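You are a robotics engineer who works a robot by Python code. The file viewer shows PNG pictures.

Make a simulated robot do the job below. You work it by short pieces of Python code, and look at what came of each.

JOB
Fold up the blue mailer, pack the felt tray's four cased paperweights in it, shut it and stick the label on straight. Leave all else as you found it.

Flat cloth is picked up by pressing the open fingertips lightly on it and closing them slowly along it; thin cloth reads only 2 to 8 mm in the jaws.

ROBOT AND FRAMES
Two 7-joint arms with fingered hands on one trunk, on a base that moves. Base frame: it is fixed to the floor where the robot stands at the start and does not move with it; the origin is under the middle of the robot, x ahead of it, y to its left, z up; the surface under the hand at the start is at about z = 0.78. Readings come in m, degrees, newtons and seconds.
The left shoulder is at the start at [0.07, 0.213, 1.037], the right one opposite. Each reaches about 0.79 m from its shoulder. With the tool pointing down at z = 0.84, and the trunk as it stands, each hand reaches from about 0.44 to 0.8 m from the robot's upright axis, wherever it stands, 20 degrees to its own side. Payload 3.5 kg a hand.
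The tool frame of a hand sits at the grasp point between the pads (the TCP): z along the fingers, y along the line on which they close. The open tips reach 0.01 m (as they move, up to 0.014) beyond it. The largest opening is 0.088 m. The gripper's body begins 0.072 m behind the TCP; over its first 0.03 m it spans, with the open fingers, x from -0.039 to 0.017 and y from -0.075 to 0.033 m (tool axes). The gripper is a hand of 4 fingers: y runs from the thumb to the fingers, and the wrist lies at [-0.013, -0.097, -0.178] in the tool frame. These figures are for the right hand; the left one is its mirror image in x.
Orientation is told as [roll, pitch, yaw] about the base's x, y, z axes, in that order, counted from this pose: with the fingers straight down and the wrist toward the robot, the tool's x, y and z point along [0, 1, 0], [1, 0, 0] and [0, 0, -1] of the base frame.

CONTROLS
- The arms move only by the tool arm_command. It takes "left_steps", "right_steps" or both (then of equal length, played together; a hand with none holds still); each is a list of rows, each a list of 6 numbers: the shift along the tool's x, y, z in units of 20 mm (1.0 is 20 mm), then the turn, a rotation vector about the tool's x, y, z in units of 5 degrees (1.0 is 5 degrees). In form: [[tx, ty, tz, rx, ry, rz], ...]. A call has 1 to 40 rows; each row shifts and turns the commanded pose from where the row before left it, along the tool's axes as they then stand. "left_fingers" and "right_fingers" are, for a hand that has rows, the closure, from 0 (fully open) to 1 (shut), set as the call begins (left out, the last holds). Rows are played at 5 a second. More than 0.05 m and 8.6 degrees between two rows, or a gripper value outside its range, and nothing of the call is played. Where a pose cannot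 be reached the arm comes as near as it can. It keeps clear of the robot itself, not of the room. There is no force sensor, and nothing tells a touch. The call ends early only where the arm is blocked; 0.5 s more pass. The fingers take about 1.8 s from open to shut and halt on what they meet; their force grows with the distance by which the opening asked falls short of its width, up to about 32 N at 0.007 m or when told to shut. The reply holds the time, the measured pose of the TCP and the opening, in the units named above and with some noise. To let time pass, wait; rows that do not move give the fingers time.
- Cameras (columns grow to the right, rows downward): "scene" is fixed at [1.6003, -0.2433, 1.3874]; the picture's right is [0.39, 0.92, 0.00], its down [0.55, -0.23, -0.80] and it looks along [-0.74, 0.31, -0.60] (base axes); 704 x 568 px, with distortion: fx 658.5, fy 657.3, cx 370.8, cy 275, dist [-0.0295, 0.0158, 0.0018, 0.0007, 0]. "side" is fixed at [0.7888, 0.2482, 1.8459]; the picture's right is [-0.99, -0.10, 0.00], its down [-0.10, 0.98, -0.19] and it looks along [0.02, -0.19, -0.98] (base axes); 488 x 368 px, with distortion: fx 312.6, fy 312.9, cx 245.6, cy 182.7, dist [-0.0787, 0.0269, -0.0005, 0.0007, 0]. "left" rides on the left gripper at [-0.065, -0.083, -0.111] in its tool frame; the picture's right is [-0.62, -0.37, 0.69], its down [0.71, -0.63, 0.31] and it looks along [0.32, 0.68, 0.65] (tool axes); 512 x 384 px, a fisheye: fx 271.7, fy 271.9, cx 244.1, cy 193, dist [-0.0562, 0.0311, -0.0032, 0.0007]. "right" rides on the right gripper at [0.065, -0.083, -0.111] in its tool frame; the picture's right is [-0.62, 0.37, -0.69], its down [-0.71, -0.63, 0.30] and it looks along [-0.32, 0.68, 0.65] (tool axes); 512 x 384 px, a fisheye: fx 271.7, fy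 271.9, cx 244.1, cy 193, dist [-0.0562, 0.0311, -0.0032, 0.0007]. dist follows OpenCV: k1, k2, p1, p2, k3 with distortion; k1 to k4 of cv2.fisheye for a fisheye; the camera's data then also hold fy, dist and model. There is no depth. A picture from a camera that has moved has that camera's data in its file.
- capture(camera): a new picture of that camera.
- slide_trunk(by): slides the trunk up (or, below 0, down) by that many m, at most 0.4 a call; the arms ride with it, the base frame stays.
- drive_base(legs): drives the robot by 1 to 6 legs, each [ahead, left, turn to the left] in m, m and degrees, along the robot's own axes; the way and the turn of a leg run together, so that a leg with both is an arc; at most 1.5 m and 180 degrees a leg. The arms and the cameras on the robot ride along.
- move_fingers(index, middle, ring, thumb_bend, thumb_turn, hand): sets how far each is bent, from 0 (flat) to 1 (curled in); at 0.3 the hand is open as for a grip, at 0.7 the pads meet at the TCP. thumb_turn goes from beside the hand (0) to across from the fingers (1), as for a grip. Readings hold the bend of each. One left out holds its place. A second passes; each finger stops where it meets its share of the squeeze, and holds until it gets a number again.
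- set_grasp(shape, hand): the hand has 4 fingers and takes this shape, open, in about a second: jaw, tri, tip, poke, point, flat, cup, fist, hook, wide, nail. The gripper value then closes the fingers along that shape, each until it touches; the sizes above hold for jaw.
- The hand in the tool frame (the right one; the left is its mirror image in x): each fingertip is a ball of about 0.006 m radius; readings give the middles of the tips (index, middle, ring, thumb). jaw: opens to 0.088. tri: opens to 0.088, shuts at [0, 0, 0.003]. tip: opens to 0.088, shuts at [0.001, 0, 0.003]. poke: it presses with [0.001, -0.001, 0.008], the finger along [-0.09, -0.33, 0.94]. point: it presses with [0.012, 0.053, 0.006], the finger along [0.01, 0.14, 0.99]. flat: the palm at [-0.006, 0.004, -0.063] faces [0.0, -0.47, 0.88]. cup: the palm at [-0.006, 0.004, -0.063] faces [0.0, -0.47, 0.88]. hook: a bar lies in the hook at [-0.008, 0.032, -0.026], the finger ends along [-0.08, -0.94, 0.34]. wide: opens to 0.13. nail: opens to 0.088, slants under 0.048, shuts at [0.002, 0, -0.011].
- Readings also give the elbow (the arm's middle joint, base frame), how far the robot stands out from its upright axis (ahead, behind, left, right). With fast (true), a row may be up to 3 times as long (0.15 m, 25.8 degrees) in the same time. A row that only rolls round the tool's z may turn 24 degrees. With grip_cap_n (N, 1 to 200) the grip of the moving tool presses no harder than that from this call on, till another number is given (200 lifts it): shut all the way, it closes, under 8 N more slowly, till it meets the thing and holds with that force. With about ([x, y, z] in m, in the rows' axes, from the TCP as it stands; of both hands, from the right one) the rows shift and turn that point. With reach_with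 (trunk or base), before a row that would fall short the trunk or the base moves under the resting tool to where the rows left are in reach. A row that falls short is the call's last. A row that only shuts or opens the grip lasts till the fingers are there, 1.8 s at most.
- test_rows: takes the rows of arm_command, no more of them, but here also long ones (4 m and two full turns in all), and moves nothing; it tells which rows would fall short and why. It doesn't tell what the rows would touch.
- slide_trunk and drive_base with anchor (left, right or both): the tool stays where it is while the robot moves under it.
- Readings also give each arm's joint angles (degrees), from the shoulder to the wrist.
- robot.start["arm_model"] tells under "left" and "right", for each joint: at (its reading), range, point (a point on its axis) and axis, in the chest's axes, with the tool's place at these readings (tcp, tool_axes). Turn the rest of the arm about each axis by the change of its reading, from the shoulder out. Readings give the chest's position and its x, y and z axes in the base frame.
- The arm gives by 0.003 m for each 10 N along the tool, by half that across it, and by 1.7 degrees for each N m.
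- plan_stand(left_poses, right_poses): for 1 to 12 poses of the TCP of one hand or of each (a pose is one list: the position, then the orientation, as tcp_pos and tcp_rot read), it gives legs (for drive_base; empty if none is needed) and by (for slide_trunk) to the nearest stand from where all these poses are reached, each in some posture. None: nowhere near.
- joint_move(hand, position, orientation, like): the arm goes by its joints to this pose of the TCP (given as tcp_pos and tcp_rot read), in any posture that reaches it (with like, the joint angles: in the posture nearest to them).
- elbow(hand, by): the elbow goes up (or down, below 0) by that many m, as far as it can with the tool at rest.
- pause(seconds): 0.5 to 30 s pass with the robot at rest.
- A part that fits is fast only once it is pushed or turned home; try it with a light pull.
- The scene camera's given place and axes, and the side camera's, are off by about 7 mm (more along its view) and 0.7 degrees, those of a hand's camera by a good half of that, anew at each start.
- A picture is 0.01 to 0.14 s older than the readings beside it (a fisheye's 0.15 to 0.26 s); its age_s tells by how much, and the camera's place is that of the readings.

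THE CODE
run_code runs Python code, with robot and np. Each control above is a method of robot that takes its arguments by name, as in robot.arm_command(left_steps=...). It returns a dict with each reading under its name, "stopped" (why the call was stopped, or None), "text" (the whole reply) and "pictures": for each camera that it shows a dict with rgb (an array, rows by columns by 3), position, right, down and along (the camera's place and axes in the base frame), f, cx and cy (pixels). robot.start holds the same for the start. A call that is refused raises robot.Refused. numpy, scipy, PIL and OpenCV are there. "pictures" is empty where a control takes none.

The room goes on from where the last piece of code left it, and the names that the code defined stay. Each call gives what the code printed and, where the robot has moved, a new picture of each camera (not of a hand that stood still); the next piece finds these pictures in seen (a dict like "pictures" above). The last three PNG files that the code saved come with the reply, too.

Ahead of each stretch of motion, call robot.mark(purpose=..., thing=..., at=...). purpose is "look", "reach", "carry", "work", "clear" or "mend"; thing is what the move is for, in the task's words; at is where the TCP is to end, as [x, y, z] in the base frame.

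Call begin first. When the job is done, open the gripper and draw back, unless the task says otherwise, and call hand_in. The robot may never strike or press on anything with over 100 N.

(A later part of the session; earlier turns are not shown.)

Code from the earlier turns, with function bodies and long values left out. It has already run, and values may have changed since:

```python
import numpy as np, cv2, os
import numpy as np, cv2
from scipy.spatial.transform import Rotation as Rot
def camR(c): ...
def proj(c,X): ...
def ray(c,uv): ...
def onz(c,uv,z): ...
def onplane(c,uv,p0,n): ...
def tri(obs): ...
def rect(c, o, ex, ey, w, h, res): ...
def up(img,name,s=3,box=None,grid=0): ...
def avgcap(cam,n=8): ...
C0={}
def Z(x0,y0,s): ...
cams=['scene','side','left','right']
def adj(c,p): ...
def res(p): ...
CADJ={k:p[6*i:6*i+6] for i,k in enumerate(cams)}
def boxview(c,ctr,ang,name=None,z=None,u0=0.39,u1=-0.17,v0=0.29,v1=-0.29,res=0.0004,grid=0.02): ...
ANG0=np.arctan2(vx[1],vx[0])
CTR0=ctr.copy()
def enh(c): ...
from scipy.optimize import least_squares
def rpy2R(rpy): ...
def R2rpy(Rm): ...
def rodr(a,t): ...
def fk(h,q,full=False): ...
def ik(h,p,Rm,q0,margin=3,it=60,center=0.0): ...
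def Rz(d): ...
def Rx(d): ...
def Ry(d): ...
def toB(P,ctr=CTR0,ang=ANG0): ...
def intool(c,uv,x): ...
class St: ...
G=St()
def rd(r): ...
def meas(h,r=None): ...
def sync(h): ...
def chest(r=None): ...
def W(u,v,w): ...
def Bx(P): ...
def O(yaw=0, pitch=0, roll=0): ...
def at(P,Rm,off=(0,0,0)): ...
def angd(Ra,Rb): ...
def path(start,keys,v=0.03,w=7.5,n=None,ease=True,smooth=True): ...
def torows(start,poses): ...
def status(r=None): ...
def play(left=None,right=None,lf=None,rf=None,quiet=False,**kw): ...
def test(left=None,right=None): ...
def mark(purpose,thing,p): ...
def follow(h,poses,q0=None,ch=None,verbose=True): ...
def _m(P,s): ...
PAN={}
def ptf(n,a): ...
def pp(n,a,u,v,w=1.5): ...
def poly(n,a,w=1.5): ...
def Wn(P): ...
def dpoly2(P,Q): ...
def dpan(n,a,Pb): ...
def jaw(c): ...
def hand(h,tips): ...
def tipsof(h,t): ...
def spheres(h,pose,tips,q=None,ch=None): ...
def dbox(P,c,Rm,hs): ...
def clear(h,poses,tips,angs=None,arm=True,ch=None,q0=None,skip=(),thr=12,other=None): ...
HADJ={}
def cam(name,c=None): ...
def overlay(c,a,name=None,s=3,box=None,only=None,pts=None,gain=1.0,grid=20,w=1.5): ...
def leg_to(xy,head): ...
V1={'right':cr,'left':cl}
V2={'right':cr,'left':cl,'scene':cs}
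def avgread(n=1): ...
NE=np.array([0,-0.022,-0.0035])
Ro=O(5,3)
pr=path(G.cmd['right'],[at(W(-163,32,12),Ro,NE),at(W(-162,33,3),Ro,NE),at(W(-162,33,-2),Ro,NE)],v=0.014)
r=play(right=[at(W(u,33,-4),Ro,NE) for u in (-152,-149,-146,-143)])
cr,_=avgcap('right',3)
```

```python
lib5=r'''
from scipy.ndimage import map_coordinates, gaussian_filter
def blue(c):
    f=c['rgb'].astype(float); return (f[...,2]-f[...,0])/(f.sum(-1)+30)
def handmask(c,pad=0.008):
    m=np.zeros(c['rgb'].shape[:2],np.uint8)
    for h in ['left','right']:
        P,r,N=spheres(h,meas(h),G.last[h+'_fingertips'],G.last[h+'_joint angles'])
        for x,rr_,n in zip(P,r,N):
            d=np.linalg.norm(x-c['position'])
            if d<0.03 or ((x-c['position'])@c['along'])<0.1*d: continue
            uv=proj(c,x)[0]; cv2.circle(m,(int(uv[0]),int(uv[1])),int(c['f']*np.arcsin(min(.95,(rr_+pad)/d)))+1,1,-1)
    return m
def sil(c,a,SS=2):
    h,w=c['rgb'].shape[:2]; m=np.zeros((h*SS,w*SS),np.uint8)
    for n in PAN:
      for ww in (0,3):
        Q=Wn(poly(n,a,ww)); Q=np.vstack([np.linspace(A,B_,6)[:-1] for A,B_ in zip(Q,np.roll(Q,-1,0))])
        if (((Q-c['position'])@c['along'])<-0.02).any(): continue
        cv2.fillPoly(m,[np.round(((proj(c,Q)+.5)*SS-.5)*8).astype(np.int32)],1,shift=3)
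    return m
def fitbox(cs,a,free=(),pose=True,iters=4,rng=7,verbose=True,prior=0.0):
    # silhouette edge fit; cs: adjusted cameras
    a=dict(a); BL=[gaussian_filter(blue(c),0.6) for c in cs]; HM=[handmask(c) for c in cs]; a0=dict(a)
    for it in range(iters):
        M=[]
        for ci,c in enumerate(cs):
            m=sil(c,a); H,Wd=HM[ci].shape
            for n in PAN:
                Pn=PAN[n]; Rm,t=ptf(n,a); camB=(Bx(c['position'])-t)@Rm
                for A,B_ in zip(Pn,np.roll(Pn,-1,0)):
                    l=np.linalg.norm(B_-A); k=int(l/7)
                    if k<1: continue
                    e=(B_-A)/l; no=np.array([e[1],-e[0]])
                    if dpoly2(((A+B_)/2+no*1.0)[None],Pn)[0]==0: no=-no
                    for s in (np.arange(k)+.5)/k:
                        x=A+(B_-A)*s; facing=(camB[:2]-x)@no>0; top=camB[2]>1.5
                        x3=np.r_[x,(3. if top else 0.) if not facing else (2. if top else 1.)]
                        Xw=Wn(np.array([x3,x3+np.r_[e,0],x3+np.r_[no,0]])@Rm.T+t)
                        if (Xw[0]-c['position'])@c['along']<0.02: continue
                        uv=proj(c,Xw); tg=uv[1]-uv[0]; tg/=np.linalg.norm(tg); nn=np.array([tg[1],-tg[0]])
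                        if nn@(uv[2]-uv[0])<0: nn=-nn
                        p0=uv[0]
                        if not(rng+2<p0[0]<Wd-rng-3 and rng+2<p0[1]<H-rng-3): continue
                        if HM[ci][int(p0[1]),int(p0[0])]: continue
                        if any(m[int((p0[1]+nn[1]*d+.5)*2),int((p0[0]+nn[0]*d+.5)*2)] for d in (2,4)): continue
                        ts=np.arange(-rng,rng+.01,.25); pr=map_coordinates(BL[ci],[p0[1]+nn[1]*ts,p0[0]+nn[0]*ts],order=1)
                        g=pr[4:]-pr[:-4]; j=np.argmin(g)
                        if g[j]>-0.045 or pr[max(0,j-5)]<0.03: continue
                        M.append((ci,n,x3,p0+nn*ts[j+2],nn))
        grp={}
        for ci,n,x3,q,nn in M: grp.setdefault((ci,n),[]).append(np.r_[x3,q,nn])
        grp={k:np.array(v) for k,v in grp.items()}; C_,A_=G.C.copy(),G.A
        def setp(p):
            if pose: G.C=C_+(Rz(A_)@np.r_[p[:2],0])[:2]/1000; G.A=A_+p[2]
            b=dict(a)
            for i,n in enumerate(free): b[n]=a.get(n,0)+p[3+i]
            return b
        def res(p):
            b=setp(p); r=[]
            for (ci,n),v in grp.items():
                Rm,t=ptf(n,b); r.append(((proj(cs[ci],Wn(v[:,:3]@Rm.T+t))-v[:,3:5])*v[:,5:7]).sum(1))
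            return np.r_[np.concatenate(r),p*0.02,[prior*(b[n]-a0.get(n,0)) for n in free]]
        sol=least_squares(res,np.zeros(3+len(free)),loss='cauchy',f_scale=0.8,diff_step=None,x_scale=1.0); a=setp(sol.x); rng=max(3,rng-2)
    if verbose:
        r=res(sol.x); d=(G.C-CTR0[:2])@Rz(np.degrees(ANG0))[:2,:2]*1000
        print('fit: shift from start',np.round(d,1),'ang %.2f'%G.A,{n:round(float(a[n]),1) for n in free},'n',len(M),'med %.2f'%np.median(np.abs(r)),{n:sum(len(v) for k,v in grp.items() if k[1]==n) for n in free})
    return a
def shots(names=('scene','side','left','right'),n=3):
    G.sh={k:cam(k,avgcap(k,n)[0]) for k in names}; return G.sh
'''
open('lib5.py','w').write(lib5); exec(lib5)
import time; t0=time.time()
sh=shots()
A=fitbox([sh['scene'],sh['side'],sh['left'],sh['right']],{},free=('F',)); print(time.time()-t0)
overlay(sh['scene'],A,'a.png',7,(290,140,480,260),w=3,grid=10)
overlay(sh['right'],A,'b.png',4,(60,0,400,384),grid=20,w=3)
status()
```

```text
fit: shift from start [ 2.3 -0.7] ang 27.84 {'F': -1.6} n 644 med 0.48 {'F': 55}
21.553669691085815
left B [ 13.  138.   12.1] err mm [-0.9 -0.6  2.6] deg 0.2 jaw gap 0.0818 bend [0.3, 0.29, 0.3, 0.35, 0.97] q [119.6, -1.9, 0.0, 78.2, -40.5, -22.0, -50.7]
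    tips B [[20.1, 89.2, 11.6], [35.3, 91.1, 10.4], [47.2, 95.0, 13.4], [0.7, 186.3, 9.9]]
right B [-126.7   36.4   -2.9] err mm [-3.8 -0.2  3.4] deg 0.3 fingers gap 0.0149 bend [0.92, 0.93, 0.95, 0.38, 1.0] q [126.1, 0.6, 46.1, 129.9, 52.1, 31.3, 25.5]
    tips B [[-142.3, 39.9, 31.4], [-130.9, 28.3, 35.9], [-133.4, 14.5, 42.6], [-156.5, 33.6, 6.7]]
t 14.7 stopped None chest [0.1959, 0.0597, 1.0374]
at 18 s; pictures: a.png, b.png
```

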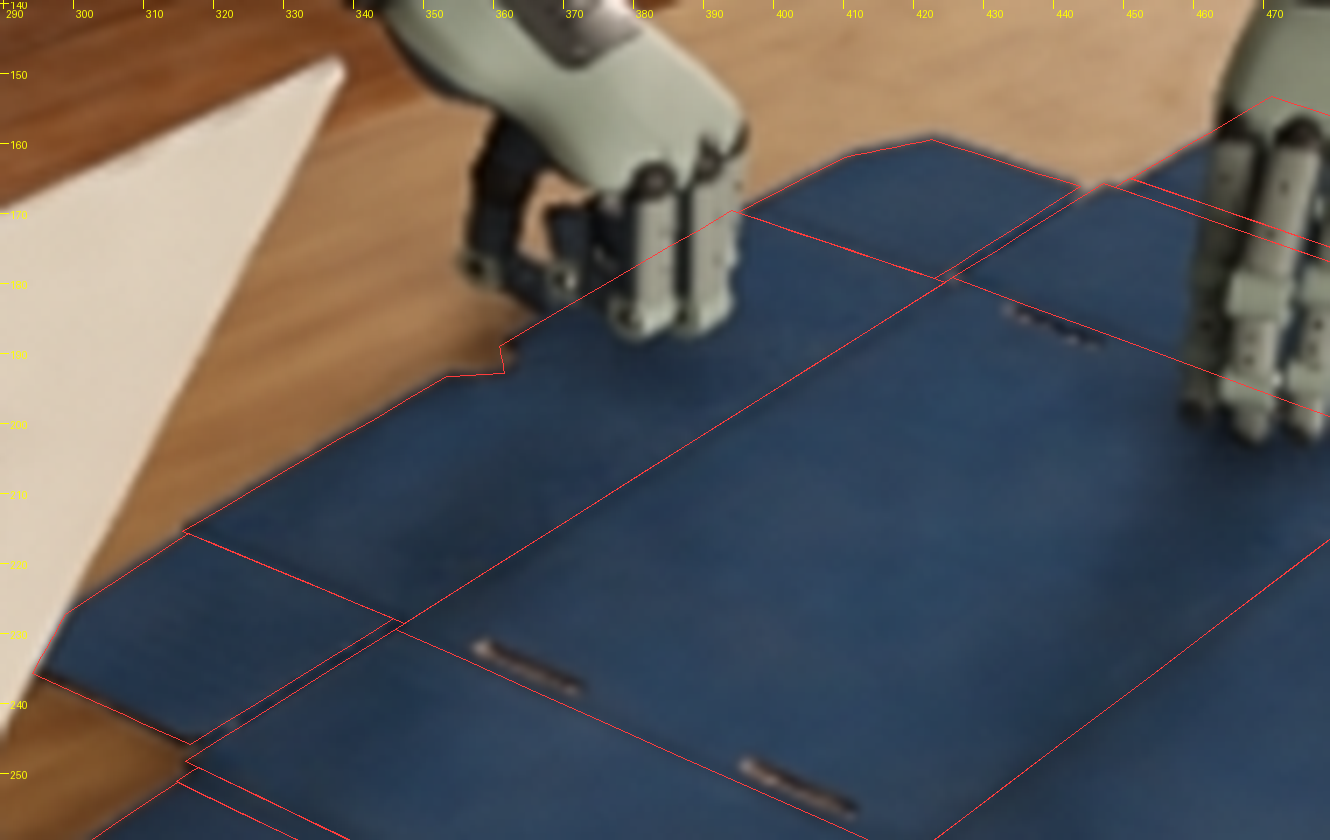

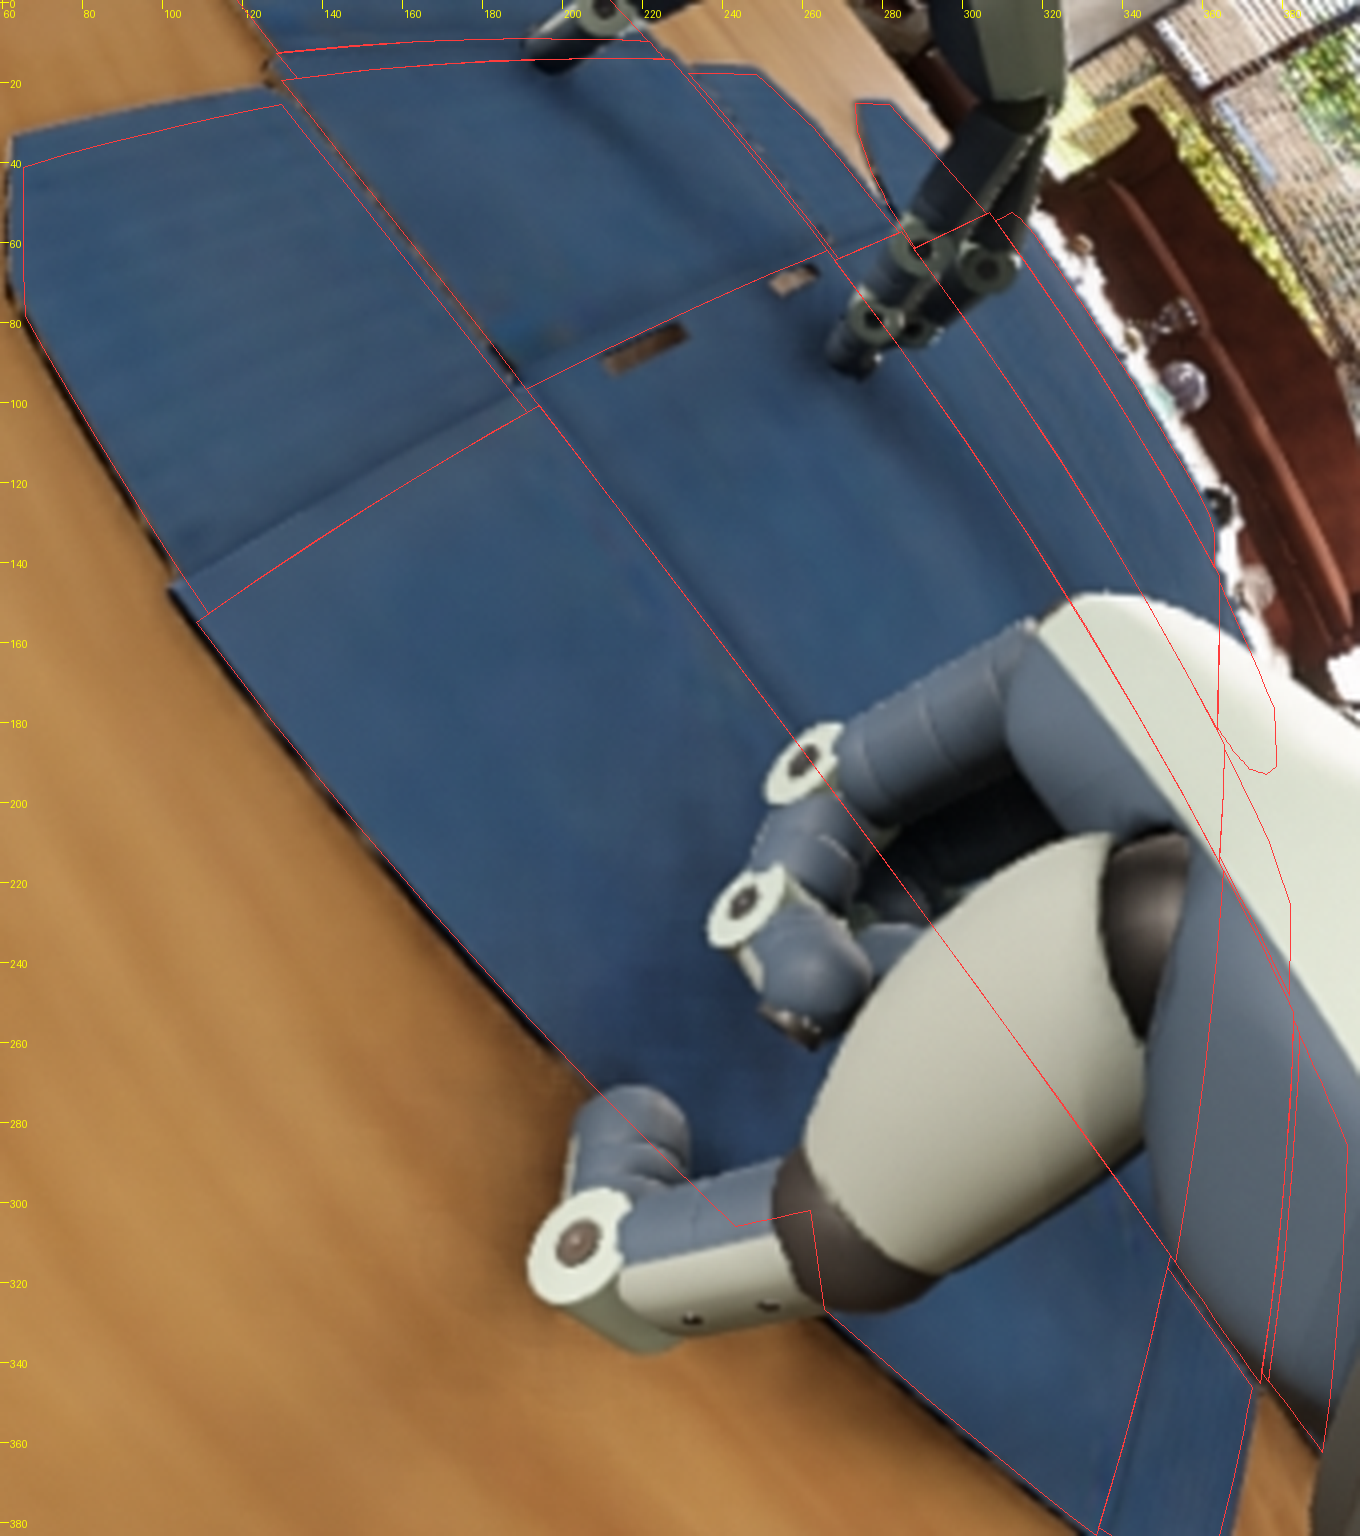

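```python
print(Bx(G.cmd['right'][0]+G.cmd['right'][1]@NE))
OFF=np.array([-1.5,0,1.4])
def arcF(th,rad,v=35,Rm=None):
    t=np.radians(th); return at(W(*(np.array([-77-rad*np.cos(t),v,1.0+rad*np.sin(t)])-OFF)),Ro if Rm is None else Rm,NE)
pr=[arcF(th,70) for th in (0,2,5,9,14,20)]
mark('work','blue mailer front wall',pr[-1])
r=play(right=pr); print(r['right_fingertips'])
```

```text
[-144.99216774   34.90730796   -4.        ]
left B [ 14.2 138.2  11.9] err mm [ 0.3 -0.4  2.4] deg 0.3 jaw gap 0.0817 bend [0.3, 0.3, 0.3, 0.35, 0.97] q [119.7, -1.9, 0.0, 78.4, -40.6, -21.8, -50.7]
    tips B [[21.3, 89.4, 11.5], [35.3, 91.8, 10.4], [48.5, 95.3, 13.3], [2.0, 186.5, 9.7]]
right B [-123.1   36.    21.9] err mm [-3.9 -0.7  0.7] deg 0.1 fingers gap 0.0144 bend [0.92, 0.93, 0.95, 0.38, 1.0] q [130.6, 3.0, 48.0, 130.7, 51.9, 27.0, 23.9]
    tips B [[-138.8, 39.6, 56.2], [-127.5, 27.9, 60.7], [-130.0, 14.2, 67.4], [-151.8, 35.0, 32.0]]
t 19.7 stopped None chest [0.1972, 0.0597, 1.0367]
[[0.0048, -0.0136, -0.035], [-0.0077, -0.003, -0.039], [-0.0212, -0.0063, -0.0459], [0.0013, -0.0281, -0.0115]]
at 20 s; pictures: scene, right, side
```

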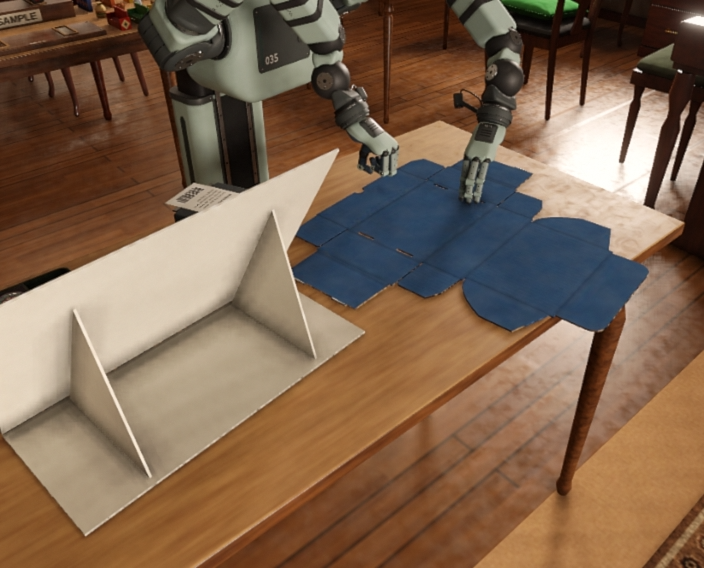

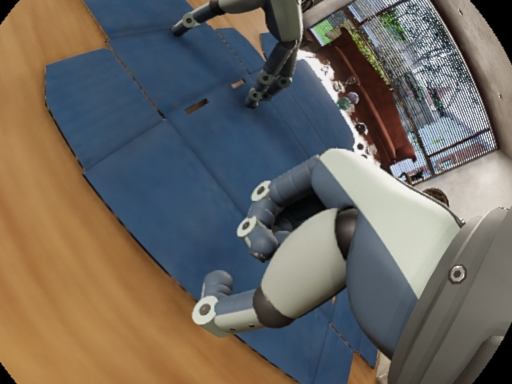

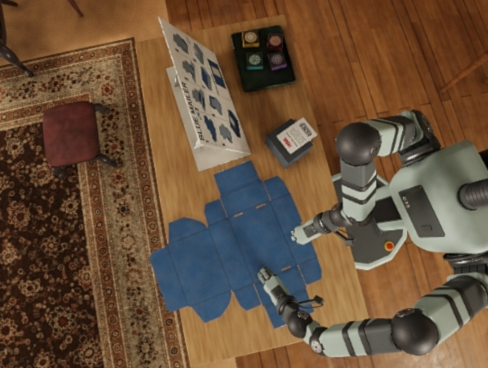

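```python
import time; print(os.cpu_count())
t0=time.time(); sh=shots(n=2); print(time.time()-t0); t0=time.time()
A=fitbox([sh['scene'],sh['side']],{},free=('F',),iters=2); print(time.time()-t0)
overlay(sh['scene'],A,'a.png',7,(290,130,480,260),w=3,grid=10)
overlay(sh['right'],A,'b.png',4,(30,0,400,384),grid=20,w=3)
overlay(sh['left'],A,'c.png',3,grid=20,w=3)
```

```text
2
11.260505199432373
fit: shift from start [ 3.5 -0.2] ang 27.86 {'F': -0.4} n 495 med 0.33 {'F': 46}
2.347475290298462
at 22 s; pictures: a.png, b.png, c.png
```

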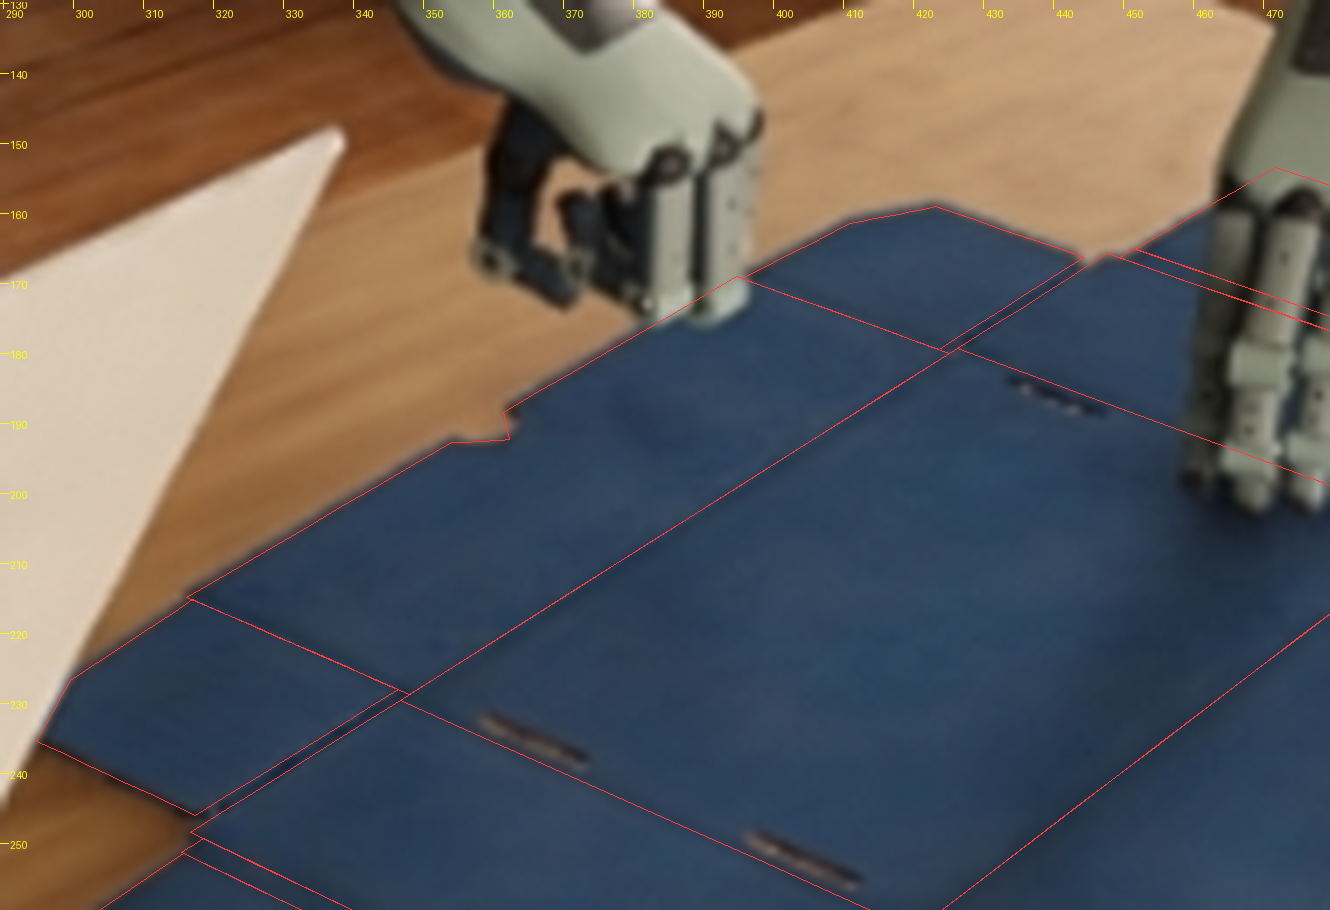

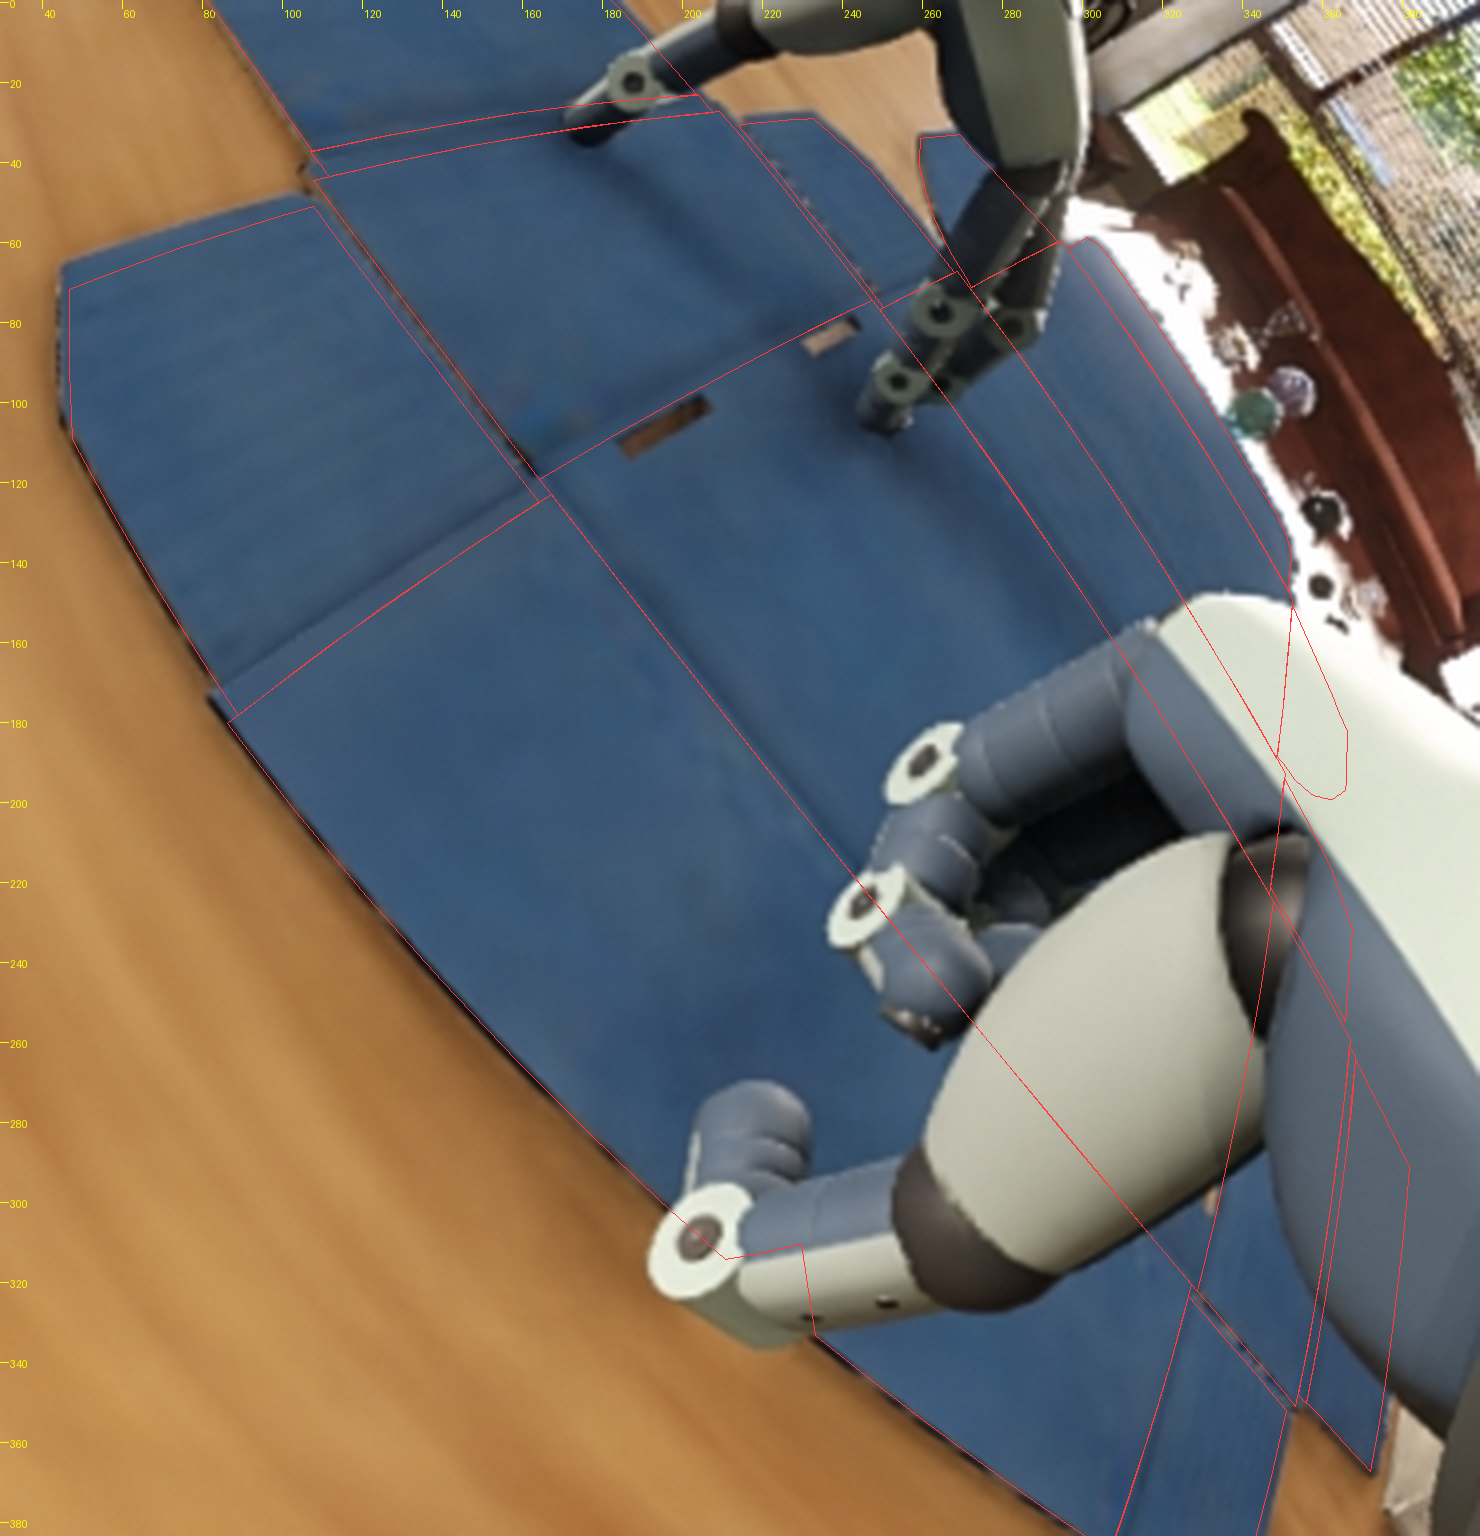

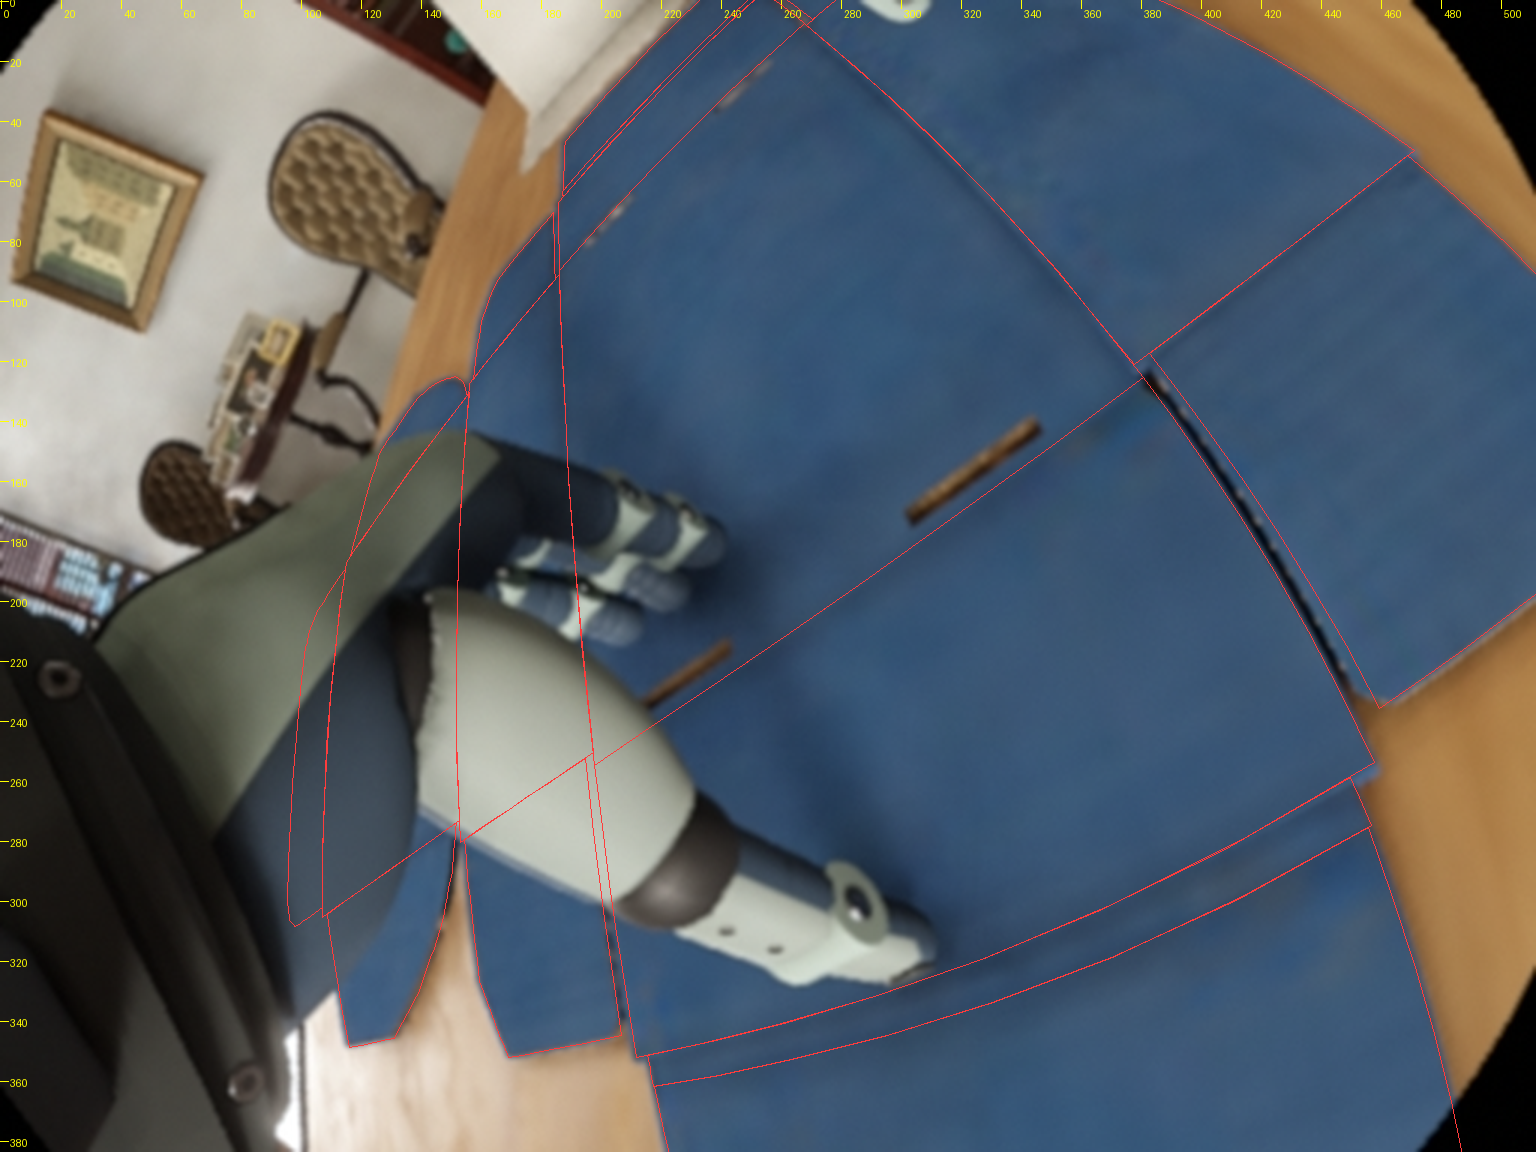

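```python
lib6=r'''
def avgcap(name,n=2):
    ims=[];cs=[]
    for i in range(n):
        c=robot.capture(camera=name)['pictures'][name]; ims.append(c['rgb'].astype(float)); cs.append(c)
    c=dict(c); c['rgb']=np.clip(np.mean(ims,0)+.5,0,255).astype(np.uint8)
    c['position']=np.mean([k['position'] for k in cs],0); Rm=Rot.from_matrix(np.array([camR(k) for k in cs])).mean().as_matrix()
    c['right'],c['down'],c['along']=Rm; return c,None
def matches(c,a,hm=None,rng=6):
    M=[]; BL=gaussian_filter(blue(c),0.6); m=sil(c,a); H,Wd=BL.shape
    for n in PAN:
        Pn=PAN[n]; Rm,t=ptf(n,a); camB=(Bx(c['position'])-t)@Rm
        for A,B_ in zip(Pn,np.roll(Pn,-1,0)):
            l=np.linalg.norm(B_-A); k=int(l/7)
            if k<1: continue
            e=(B_-A)/l; no=np.array([e[1],-e[0]])
            if dpoly2(((A+B_)/2+no*1.0)[None],Pn)[0]==0: no=-no
            for s in (np.arange(k)+.5)/k:
                x=A+(B_-A)*s; facing=(camB[:2]-x)@no>0; top=camB[2]>1.5
                x3=np.r_[x,(3. if top else 0.) if not facing else (2. if top else 1.)]
                Xw=Wn(np.array([x3,x3+np.r_[e,0],x3+np.r_[no,0]])@Rm.T+t)
                if (Xw[0]-c['position'])@c['along']<0.02: continue
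                uv=proj(c,Xw); tg=uv[1]-uv[0]; tg/=np.linalg.norm(tg); nn=np.array([tg[1],-tg[0]])
                if nn@(uv[2]-uv[0])<0: nn=-nn
                p0=uv[0]
                if not(rng+2<p0[0]<Wd-rng-3 and rng+2<p0[1]<H-rng-3): continue
                if hm is not None and hm[int(p0[1]),int(p0[0])]: continue
                if any(m[int((p0[1]+nn[1]*d+.5)*2),int((p0[0]+nn[0]*d+.5)*2)] for d in (2,4)): continue
                ts=np.arange(-rng,rng+.01,.25); pr=map_coordinates(BL,[p0[1]+nn[1]*ts,p0[0]+nn[0]*ts],order=1)
                g=pr[4:]-pr[:-4]; j=np.argmin(g)
                if g[j]>-0.045 or pr[max(0,j-5)]<0.03: continue
                M.append(np.r_[Rm@x3+t,p0+nn*ts[j+2],nn])
    return np.array(M)
'''
open('lib6.py','w').write(lib6); exec(lib6)
V3={k:avgcap(k,2)[0] for k in cams}
own={'right':np.zeros((384,512),np.uint8),'left':np.zeros((384,512),np.uint8)}
cv2.fillPoly(own['right'],[np.array([(235,175),(320,140),(512,200),(512,384),(380,384),(345,300),(165,345),(165,300),(200,262),(232,255)])],1); own['left']=own['right'][:,::-1].copy(); own['left']=np.roll(own['left'],-20,1); own['left'][:,-20:]=0
views=[(0,k,C0[k]) for k in cams]+[(0,'right',V1['right']),(0,'left',V1['left']),(0,'right',V2['right']),(0,'left',V2['left'])]+[(1,k,V3[k]) for k in cams]
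EP=[np.r_[CTR0[:2],np.degrees(ANG0)],np.r_[G.C,G.A]]; keep=(G.C.copy(),G.A)
def setc(p):
    for i,k in enumerate(cams):
        if k in('scene','side'): CADJ[k]=p[6*i:6*i+6]
        else: HADJ[k]=p[6*i:6*i+6]
def sete(p,e): G.C=EP[e][:2]+p[24+3*e:26+3*e]; G.A=EP[e][2]+p[26+3*e]*57.3
p=np.r_[CADJ['scene'],CADJ['side'],HADJ['left'],HADJ['right'],np.zeros(6),np.zeros(6*len(views))]; pold=p.copy()
def vcam(p,i):
    e,k,c=views[i]; c=cam(k,c)
    return adj(c,p[30+6*i:36+6*i]) if k in own else c
for it in range(2):
    setc(p); Ms=[]
    for i,(e,k,c) in enumerate(views):
        sete(p,e); cc=vcam(p,i); hm=own.get(k)
        if e==1: hm=handmask(cc)|(hm if hm is not None else 0)
        Ms.append(matches(cc,{},hm,rng=9 if it==0 else 4))
    def res(p):
        setc(p); r=[]
        for i,(e,k,c) in enumerate(views):
            sete(p,e); v=Ms[i]; r.append(((proj(vcam(p,i),Wn(v[:,:3]))-v[:,3:5])*v[:,5:7]).sum(1)/1.2)
        pr=[p[:6]/np.repeat([.005,.007],3),p[6:12]/np.repeat([.005,.007],3),p[12:18]/np.repeat([.003,.005],3),p[18:24]/np.repeat([.003,.005],3),p[30:]/np.tile(np.repeat([.0004,.002],3),len(views))]
        return np.r_[np.concatenate(r),np.concatenate(pr)]
    sol=least_squares(res,p,loss='soft_l1',x_scale=0.003,max_nfev=12); p=sol.x
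setc(p); print([len(m) for m in Ms],np.median(np.abs(res(p))))
print(np.round(pold[:24].reshape(4,6),4)); print(np.round(p[:24].reshape(4,6),4)); print(np.round(p[24:30],4))
sete(p,1); print(G.C,G.A)
c=cam('right',V3['right']); overlay(c,{},'b.png',4,(30,0,400,384),grid=20,w=3,pts=np.array(G.last['right_fingertips'])@meas('right')[1].T+meas('right')[0])
pt,Rt=meas('right'); z8=Z(160,200,8)
print('IP pin',intool(c,z8(360,878),0.008),'tip centre',intool(c,z8(470,675),0.0),'idx ball',intool(c,z8(812,345),0.0048),'idx DIP',intool(c,z8(688,205),0.013),'idx nail',intool(c,z8(773,458),0.0048))
```

```text
[271, 286, 115, 120, 126, 54, 124, 68, 248, 247, 101, 58] 0.22589480576791685
[[ 0.0015 -0.0031 -0.0038  0.0073  0.004  -0.0064]
 [-0.0085 -0.0015 -0.0031 -0.0005  0.0027  0.0007]
 [-0.0004  0.0017  0.0001 -0.0038 -0.0008 -0.0037]
 [ 0.0026 -0.0018 -0.0002  0.0001  0.0032 -0.    ]]
[[ 0.0037 -0.0059 -0.0035  0.0084  0.0056 -0.0072]
 [-0.0017  0.     -0.0006 -0.002   0.0107  0.0016]
 [-0.0005  0.002  -0.0006 -0.0045  0.0027 -0.0074]
 [ 0.003   0.0006  0.0027  0.0048 -0.     -0.0008]]
[-0.0007  0.      0.0031 -0.001   0.0002 -0.0001]
[0.72287329 0.23401668] 27.856774436050216
IP pin [ 0.008  -0.0446 -0.0234] tip centre [ 0.     -0.025  -0.0105] idx ball [ 0.0048 -0.0081 -0.0341] idx DIP [ 0.013  -0.0033 -0.0292] idx nail [ 0.0048 -0.0164 -0.0351]
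at 24 s; pictures: b.png
```

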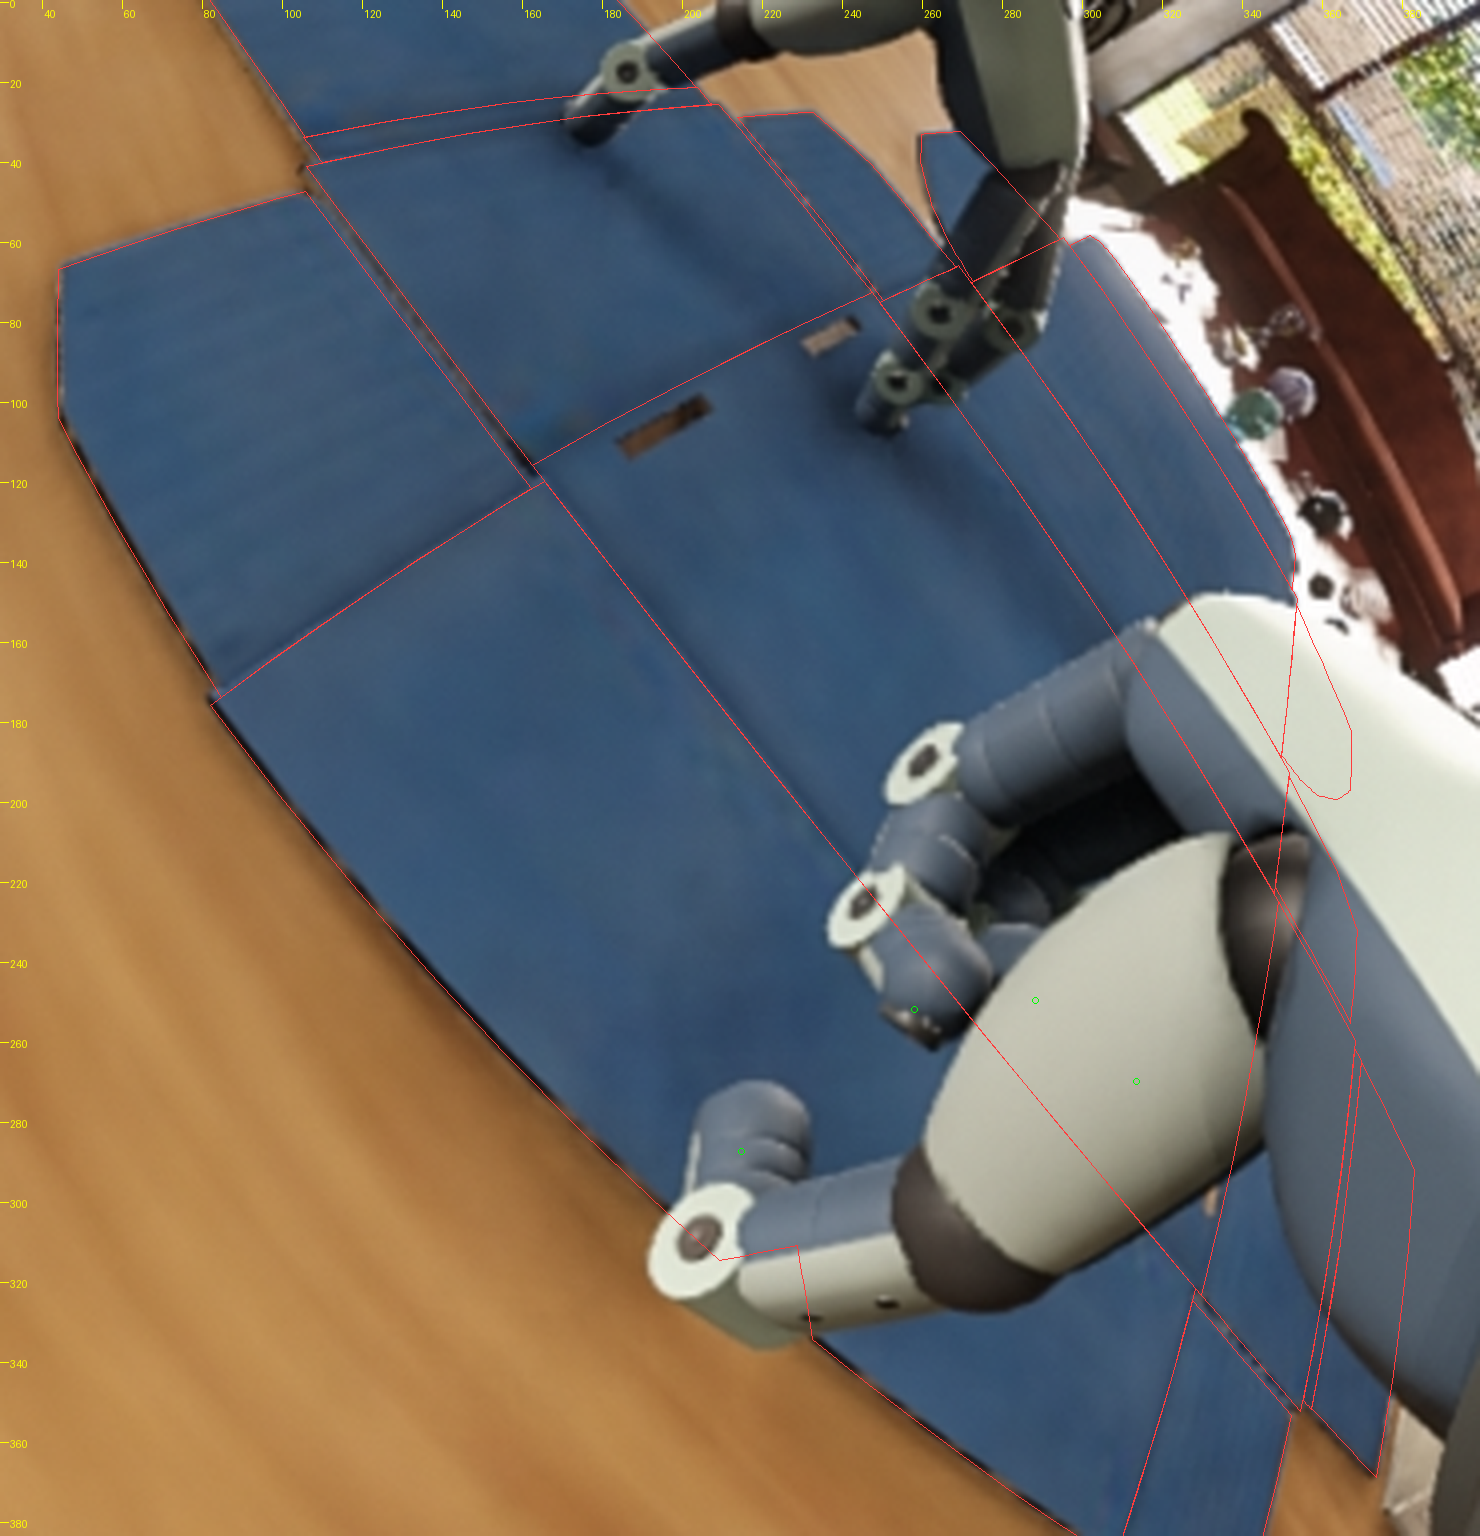

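```python
def resync(h): G.cmd[h]=(meas(h)[0],G.cmd[h][1])
resync('right')
NE=np.array([0,-0.0241,-0.004]); Ro=O(0,19)
pr=path(G.cmd['right'],[at(W(-160,35,10),O(2,13),NE),at(W(-160,35,3),Ro,NE),at(W(-158,35,-1.5),Ro,NE)],v=0.012)
clear('right',pr,G.last['right_fingertips'],{},thr=4)
pl=[(G.cmd['left'][0]-[0,0,0.002],G.cmd['left'][1])]
mark('mend','blue mailer front wall',pr[-1])
r=play(pl,pr); print(r['right_fingertips'], Bx(meas('right')[0]+meas('right')[1]@NE))
```

```text
unreachable right 2 5.0 2.8 [125. -16.  44. 135.  72.  42.  61.]
right clear: table/thT -2@2, table/th 4@2
   q end [125. -16.  44. 135.  72.  42.  61.] min margin [ 42.   7.  99.   8.  12.  73. 111.]
left B [ 13.5 137.4  11.4] err mm [ 0.  -0.1  3.9] deg 0.4 jaw gap 0.0828 bend [0.3, 0.3, 0.3, 0.34, 0.97] q [119.4, -1.9, 0.0, 78.2, -40.6, -21.8, -50.8]
    tips B [[20.6, 88.6, 11.1], [34.5, 91.0, 10.0], [47.8, 94.5, 12.9], [0.2, 187.0, 9.8]]
right B [-132.6   35.2    4.7] err mm [1.3 0.2 2.1] deg 0.3 fingers gap 0.014 bend [0.92, 0.93, 0.95, 0.38, 1.0] q [121.6, -20.2, 45.1, 135.1, 81.4, 42.0, 71.0]
    tips B [[-156.8, 39.8, 33.4], [-148.0, 27.3, 40.6], [-153.4, 13.8, 46.0], [-163.4, 35.1, 7.0]]
t 25.5 stopped None chest [0.1977, 0.0601, 1.0376]
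[[0.0048, -0.0136, -0.035], [-0.0077, -0.003, -0.039], [-0.0212, -0.0063, -0.0459], [0.0, -0.0284, -0.0122]] [-156.678789     35.17586085    0.67787978]
at 26 s; pictures: scene, right, side
```

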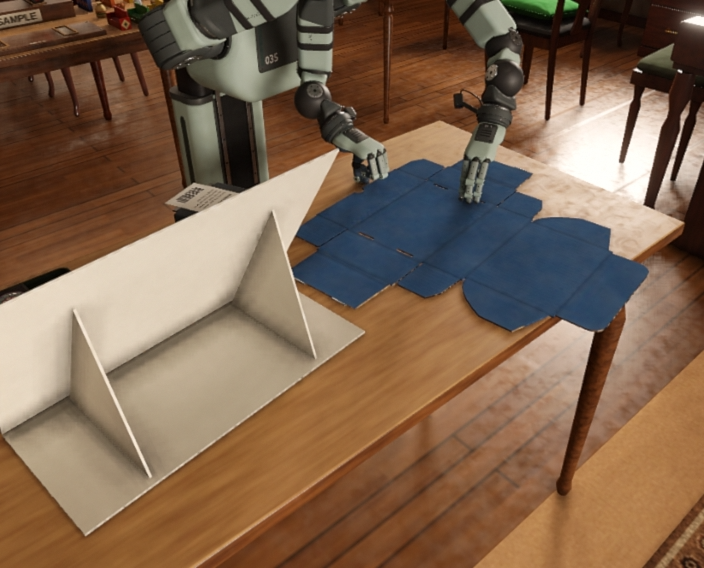

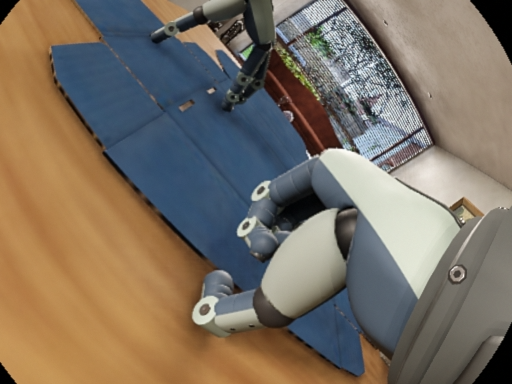

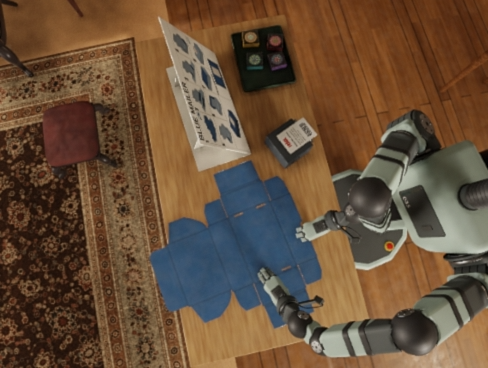

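```python
mark('work','blue mailer front wall',at(W(-148,35,-1),Ro,NE))
r=play(right=[at(W(u,35,-1.0),Ro,NE) for u in (-154,-151,-149,-148)]); print(r['right_fingertips'], Bx(meas('right')[0]+meas('right')[1]@NE))
sh=shots(('scene','right'),2)
overlay(sh['scene'],{},'a.png',12,(330,140,430,210),w=3,grid=10,gain=1.3)
overlay(sh['right'],{},'b.png',7,(120,170,320,360),grid=10,w=3)
```

```text
left B [ 13.5 137.7  12.1] err mm [0.1 0.2 4.6] deg 0.6 jaw gap 0.0809 bend [0.3, 0.3, 0.3, 0.37, 0.97] q [119.4, -1.8, 0.0, 78.1, -40.7, -21.8, -50.8]
    tips B [[20.7, 88.9, 12.0], [34.9, 92.0, 10.1], [47.9, 94.8, 13.9], [1.0, 185.0, 9.1]]
right B [-124.7   35.5    4.6] err mm [-0.8  0.5  1.5] deg 0.4 fingers gap 0.0147 bend [0.92, 0.93, 0.95, 0.38, 1.0] q [122.6, -18.5, 44.4, 133.6, 77.5, 42.3, 66.0]
    tips B [[-148.9, 40.2, 33.4], [-140.1, 27.7, 40.6], [-145.4, 14.1, 46.0], [-155.4, 35.5, 6.2]]
t 26.8 stopped None chest [0.1953, 0.0581, 1.0367]
[[0.0048, -0.0136, -0.035], [-0.0077, -0.003, -0.039], [-0.0212, -0.0063, -0.0459], [0.0, -0.0285, -0.0113]] [-148.85838586   35.4955856     0.66204495]
at 27 s; pictures: scene, right, left, side, a.png, b.png
```

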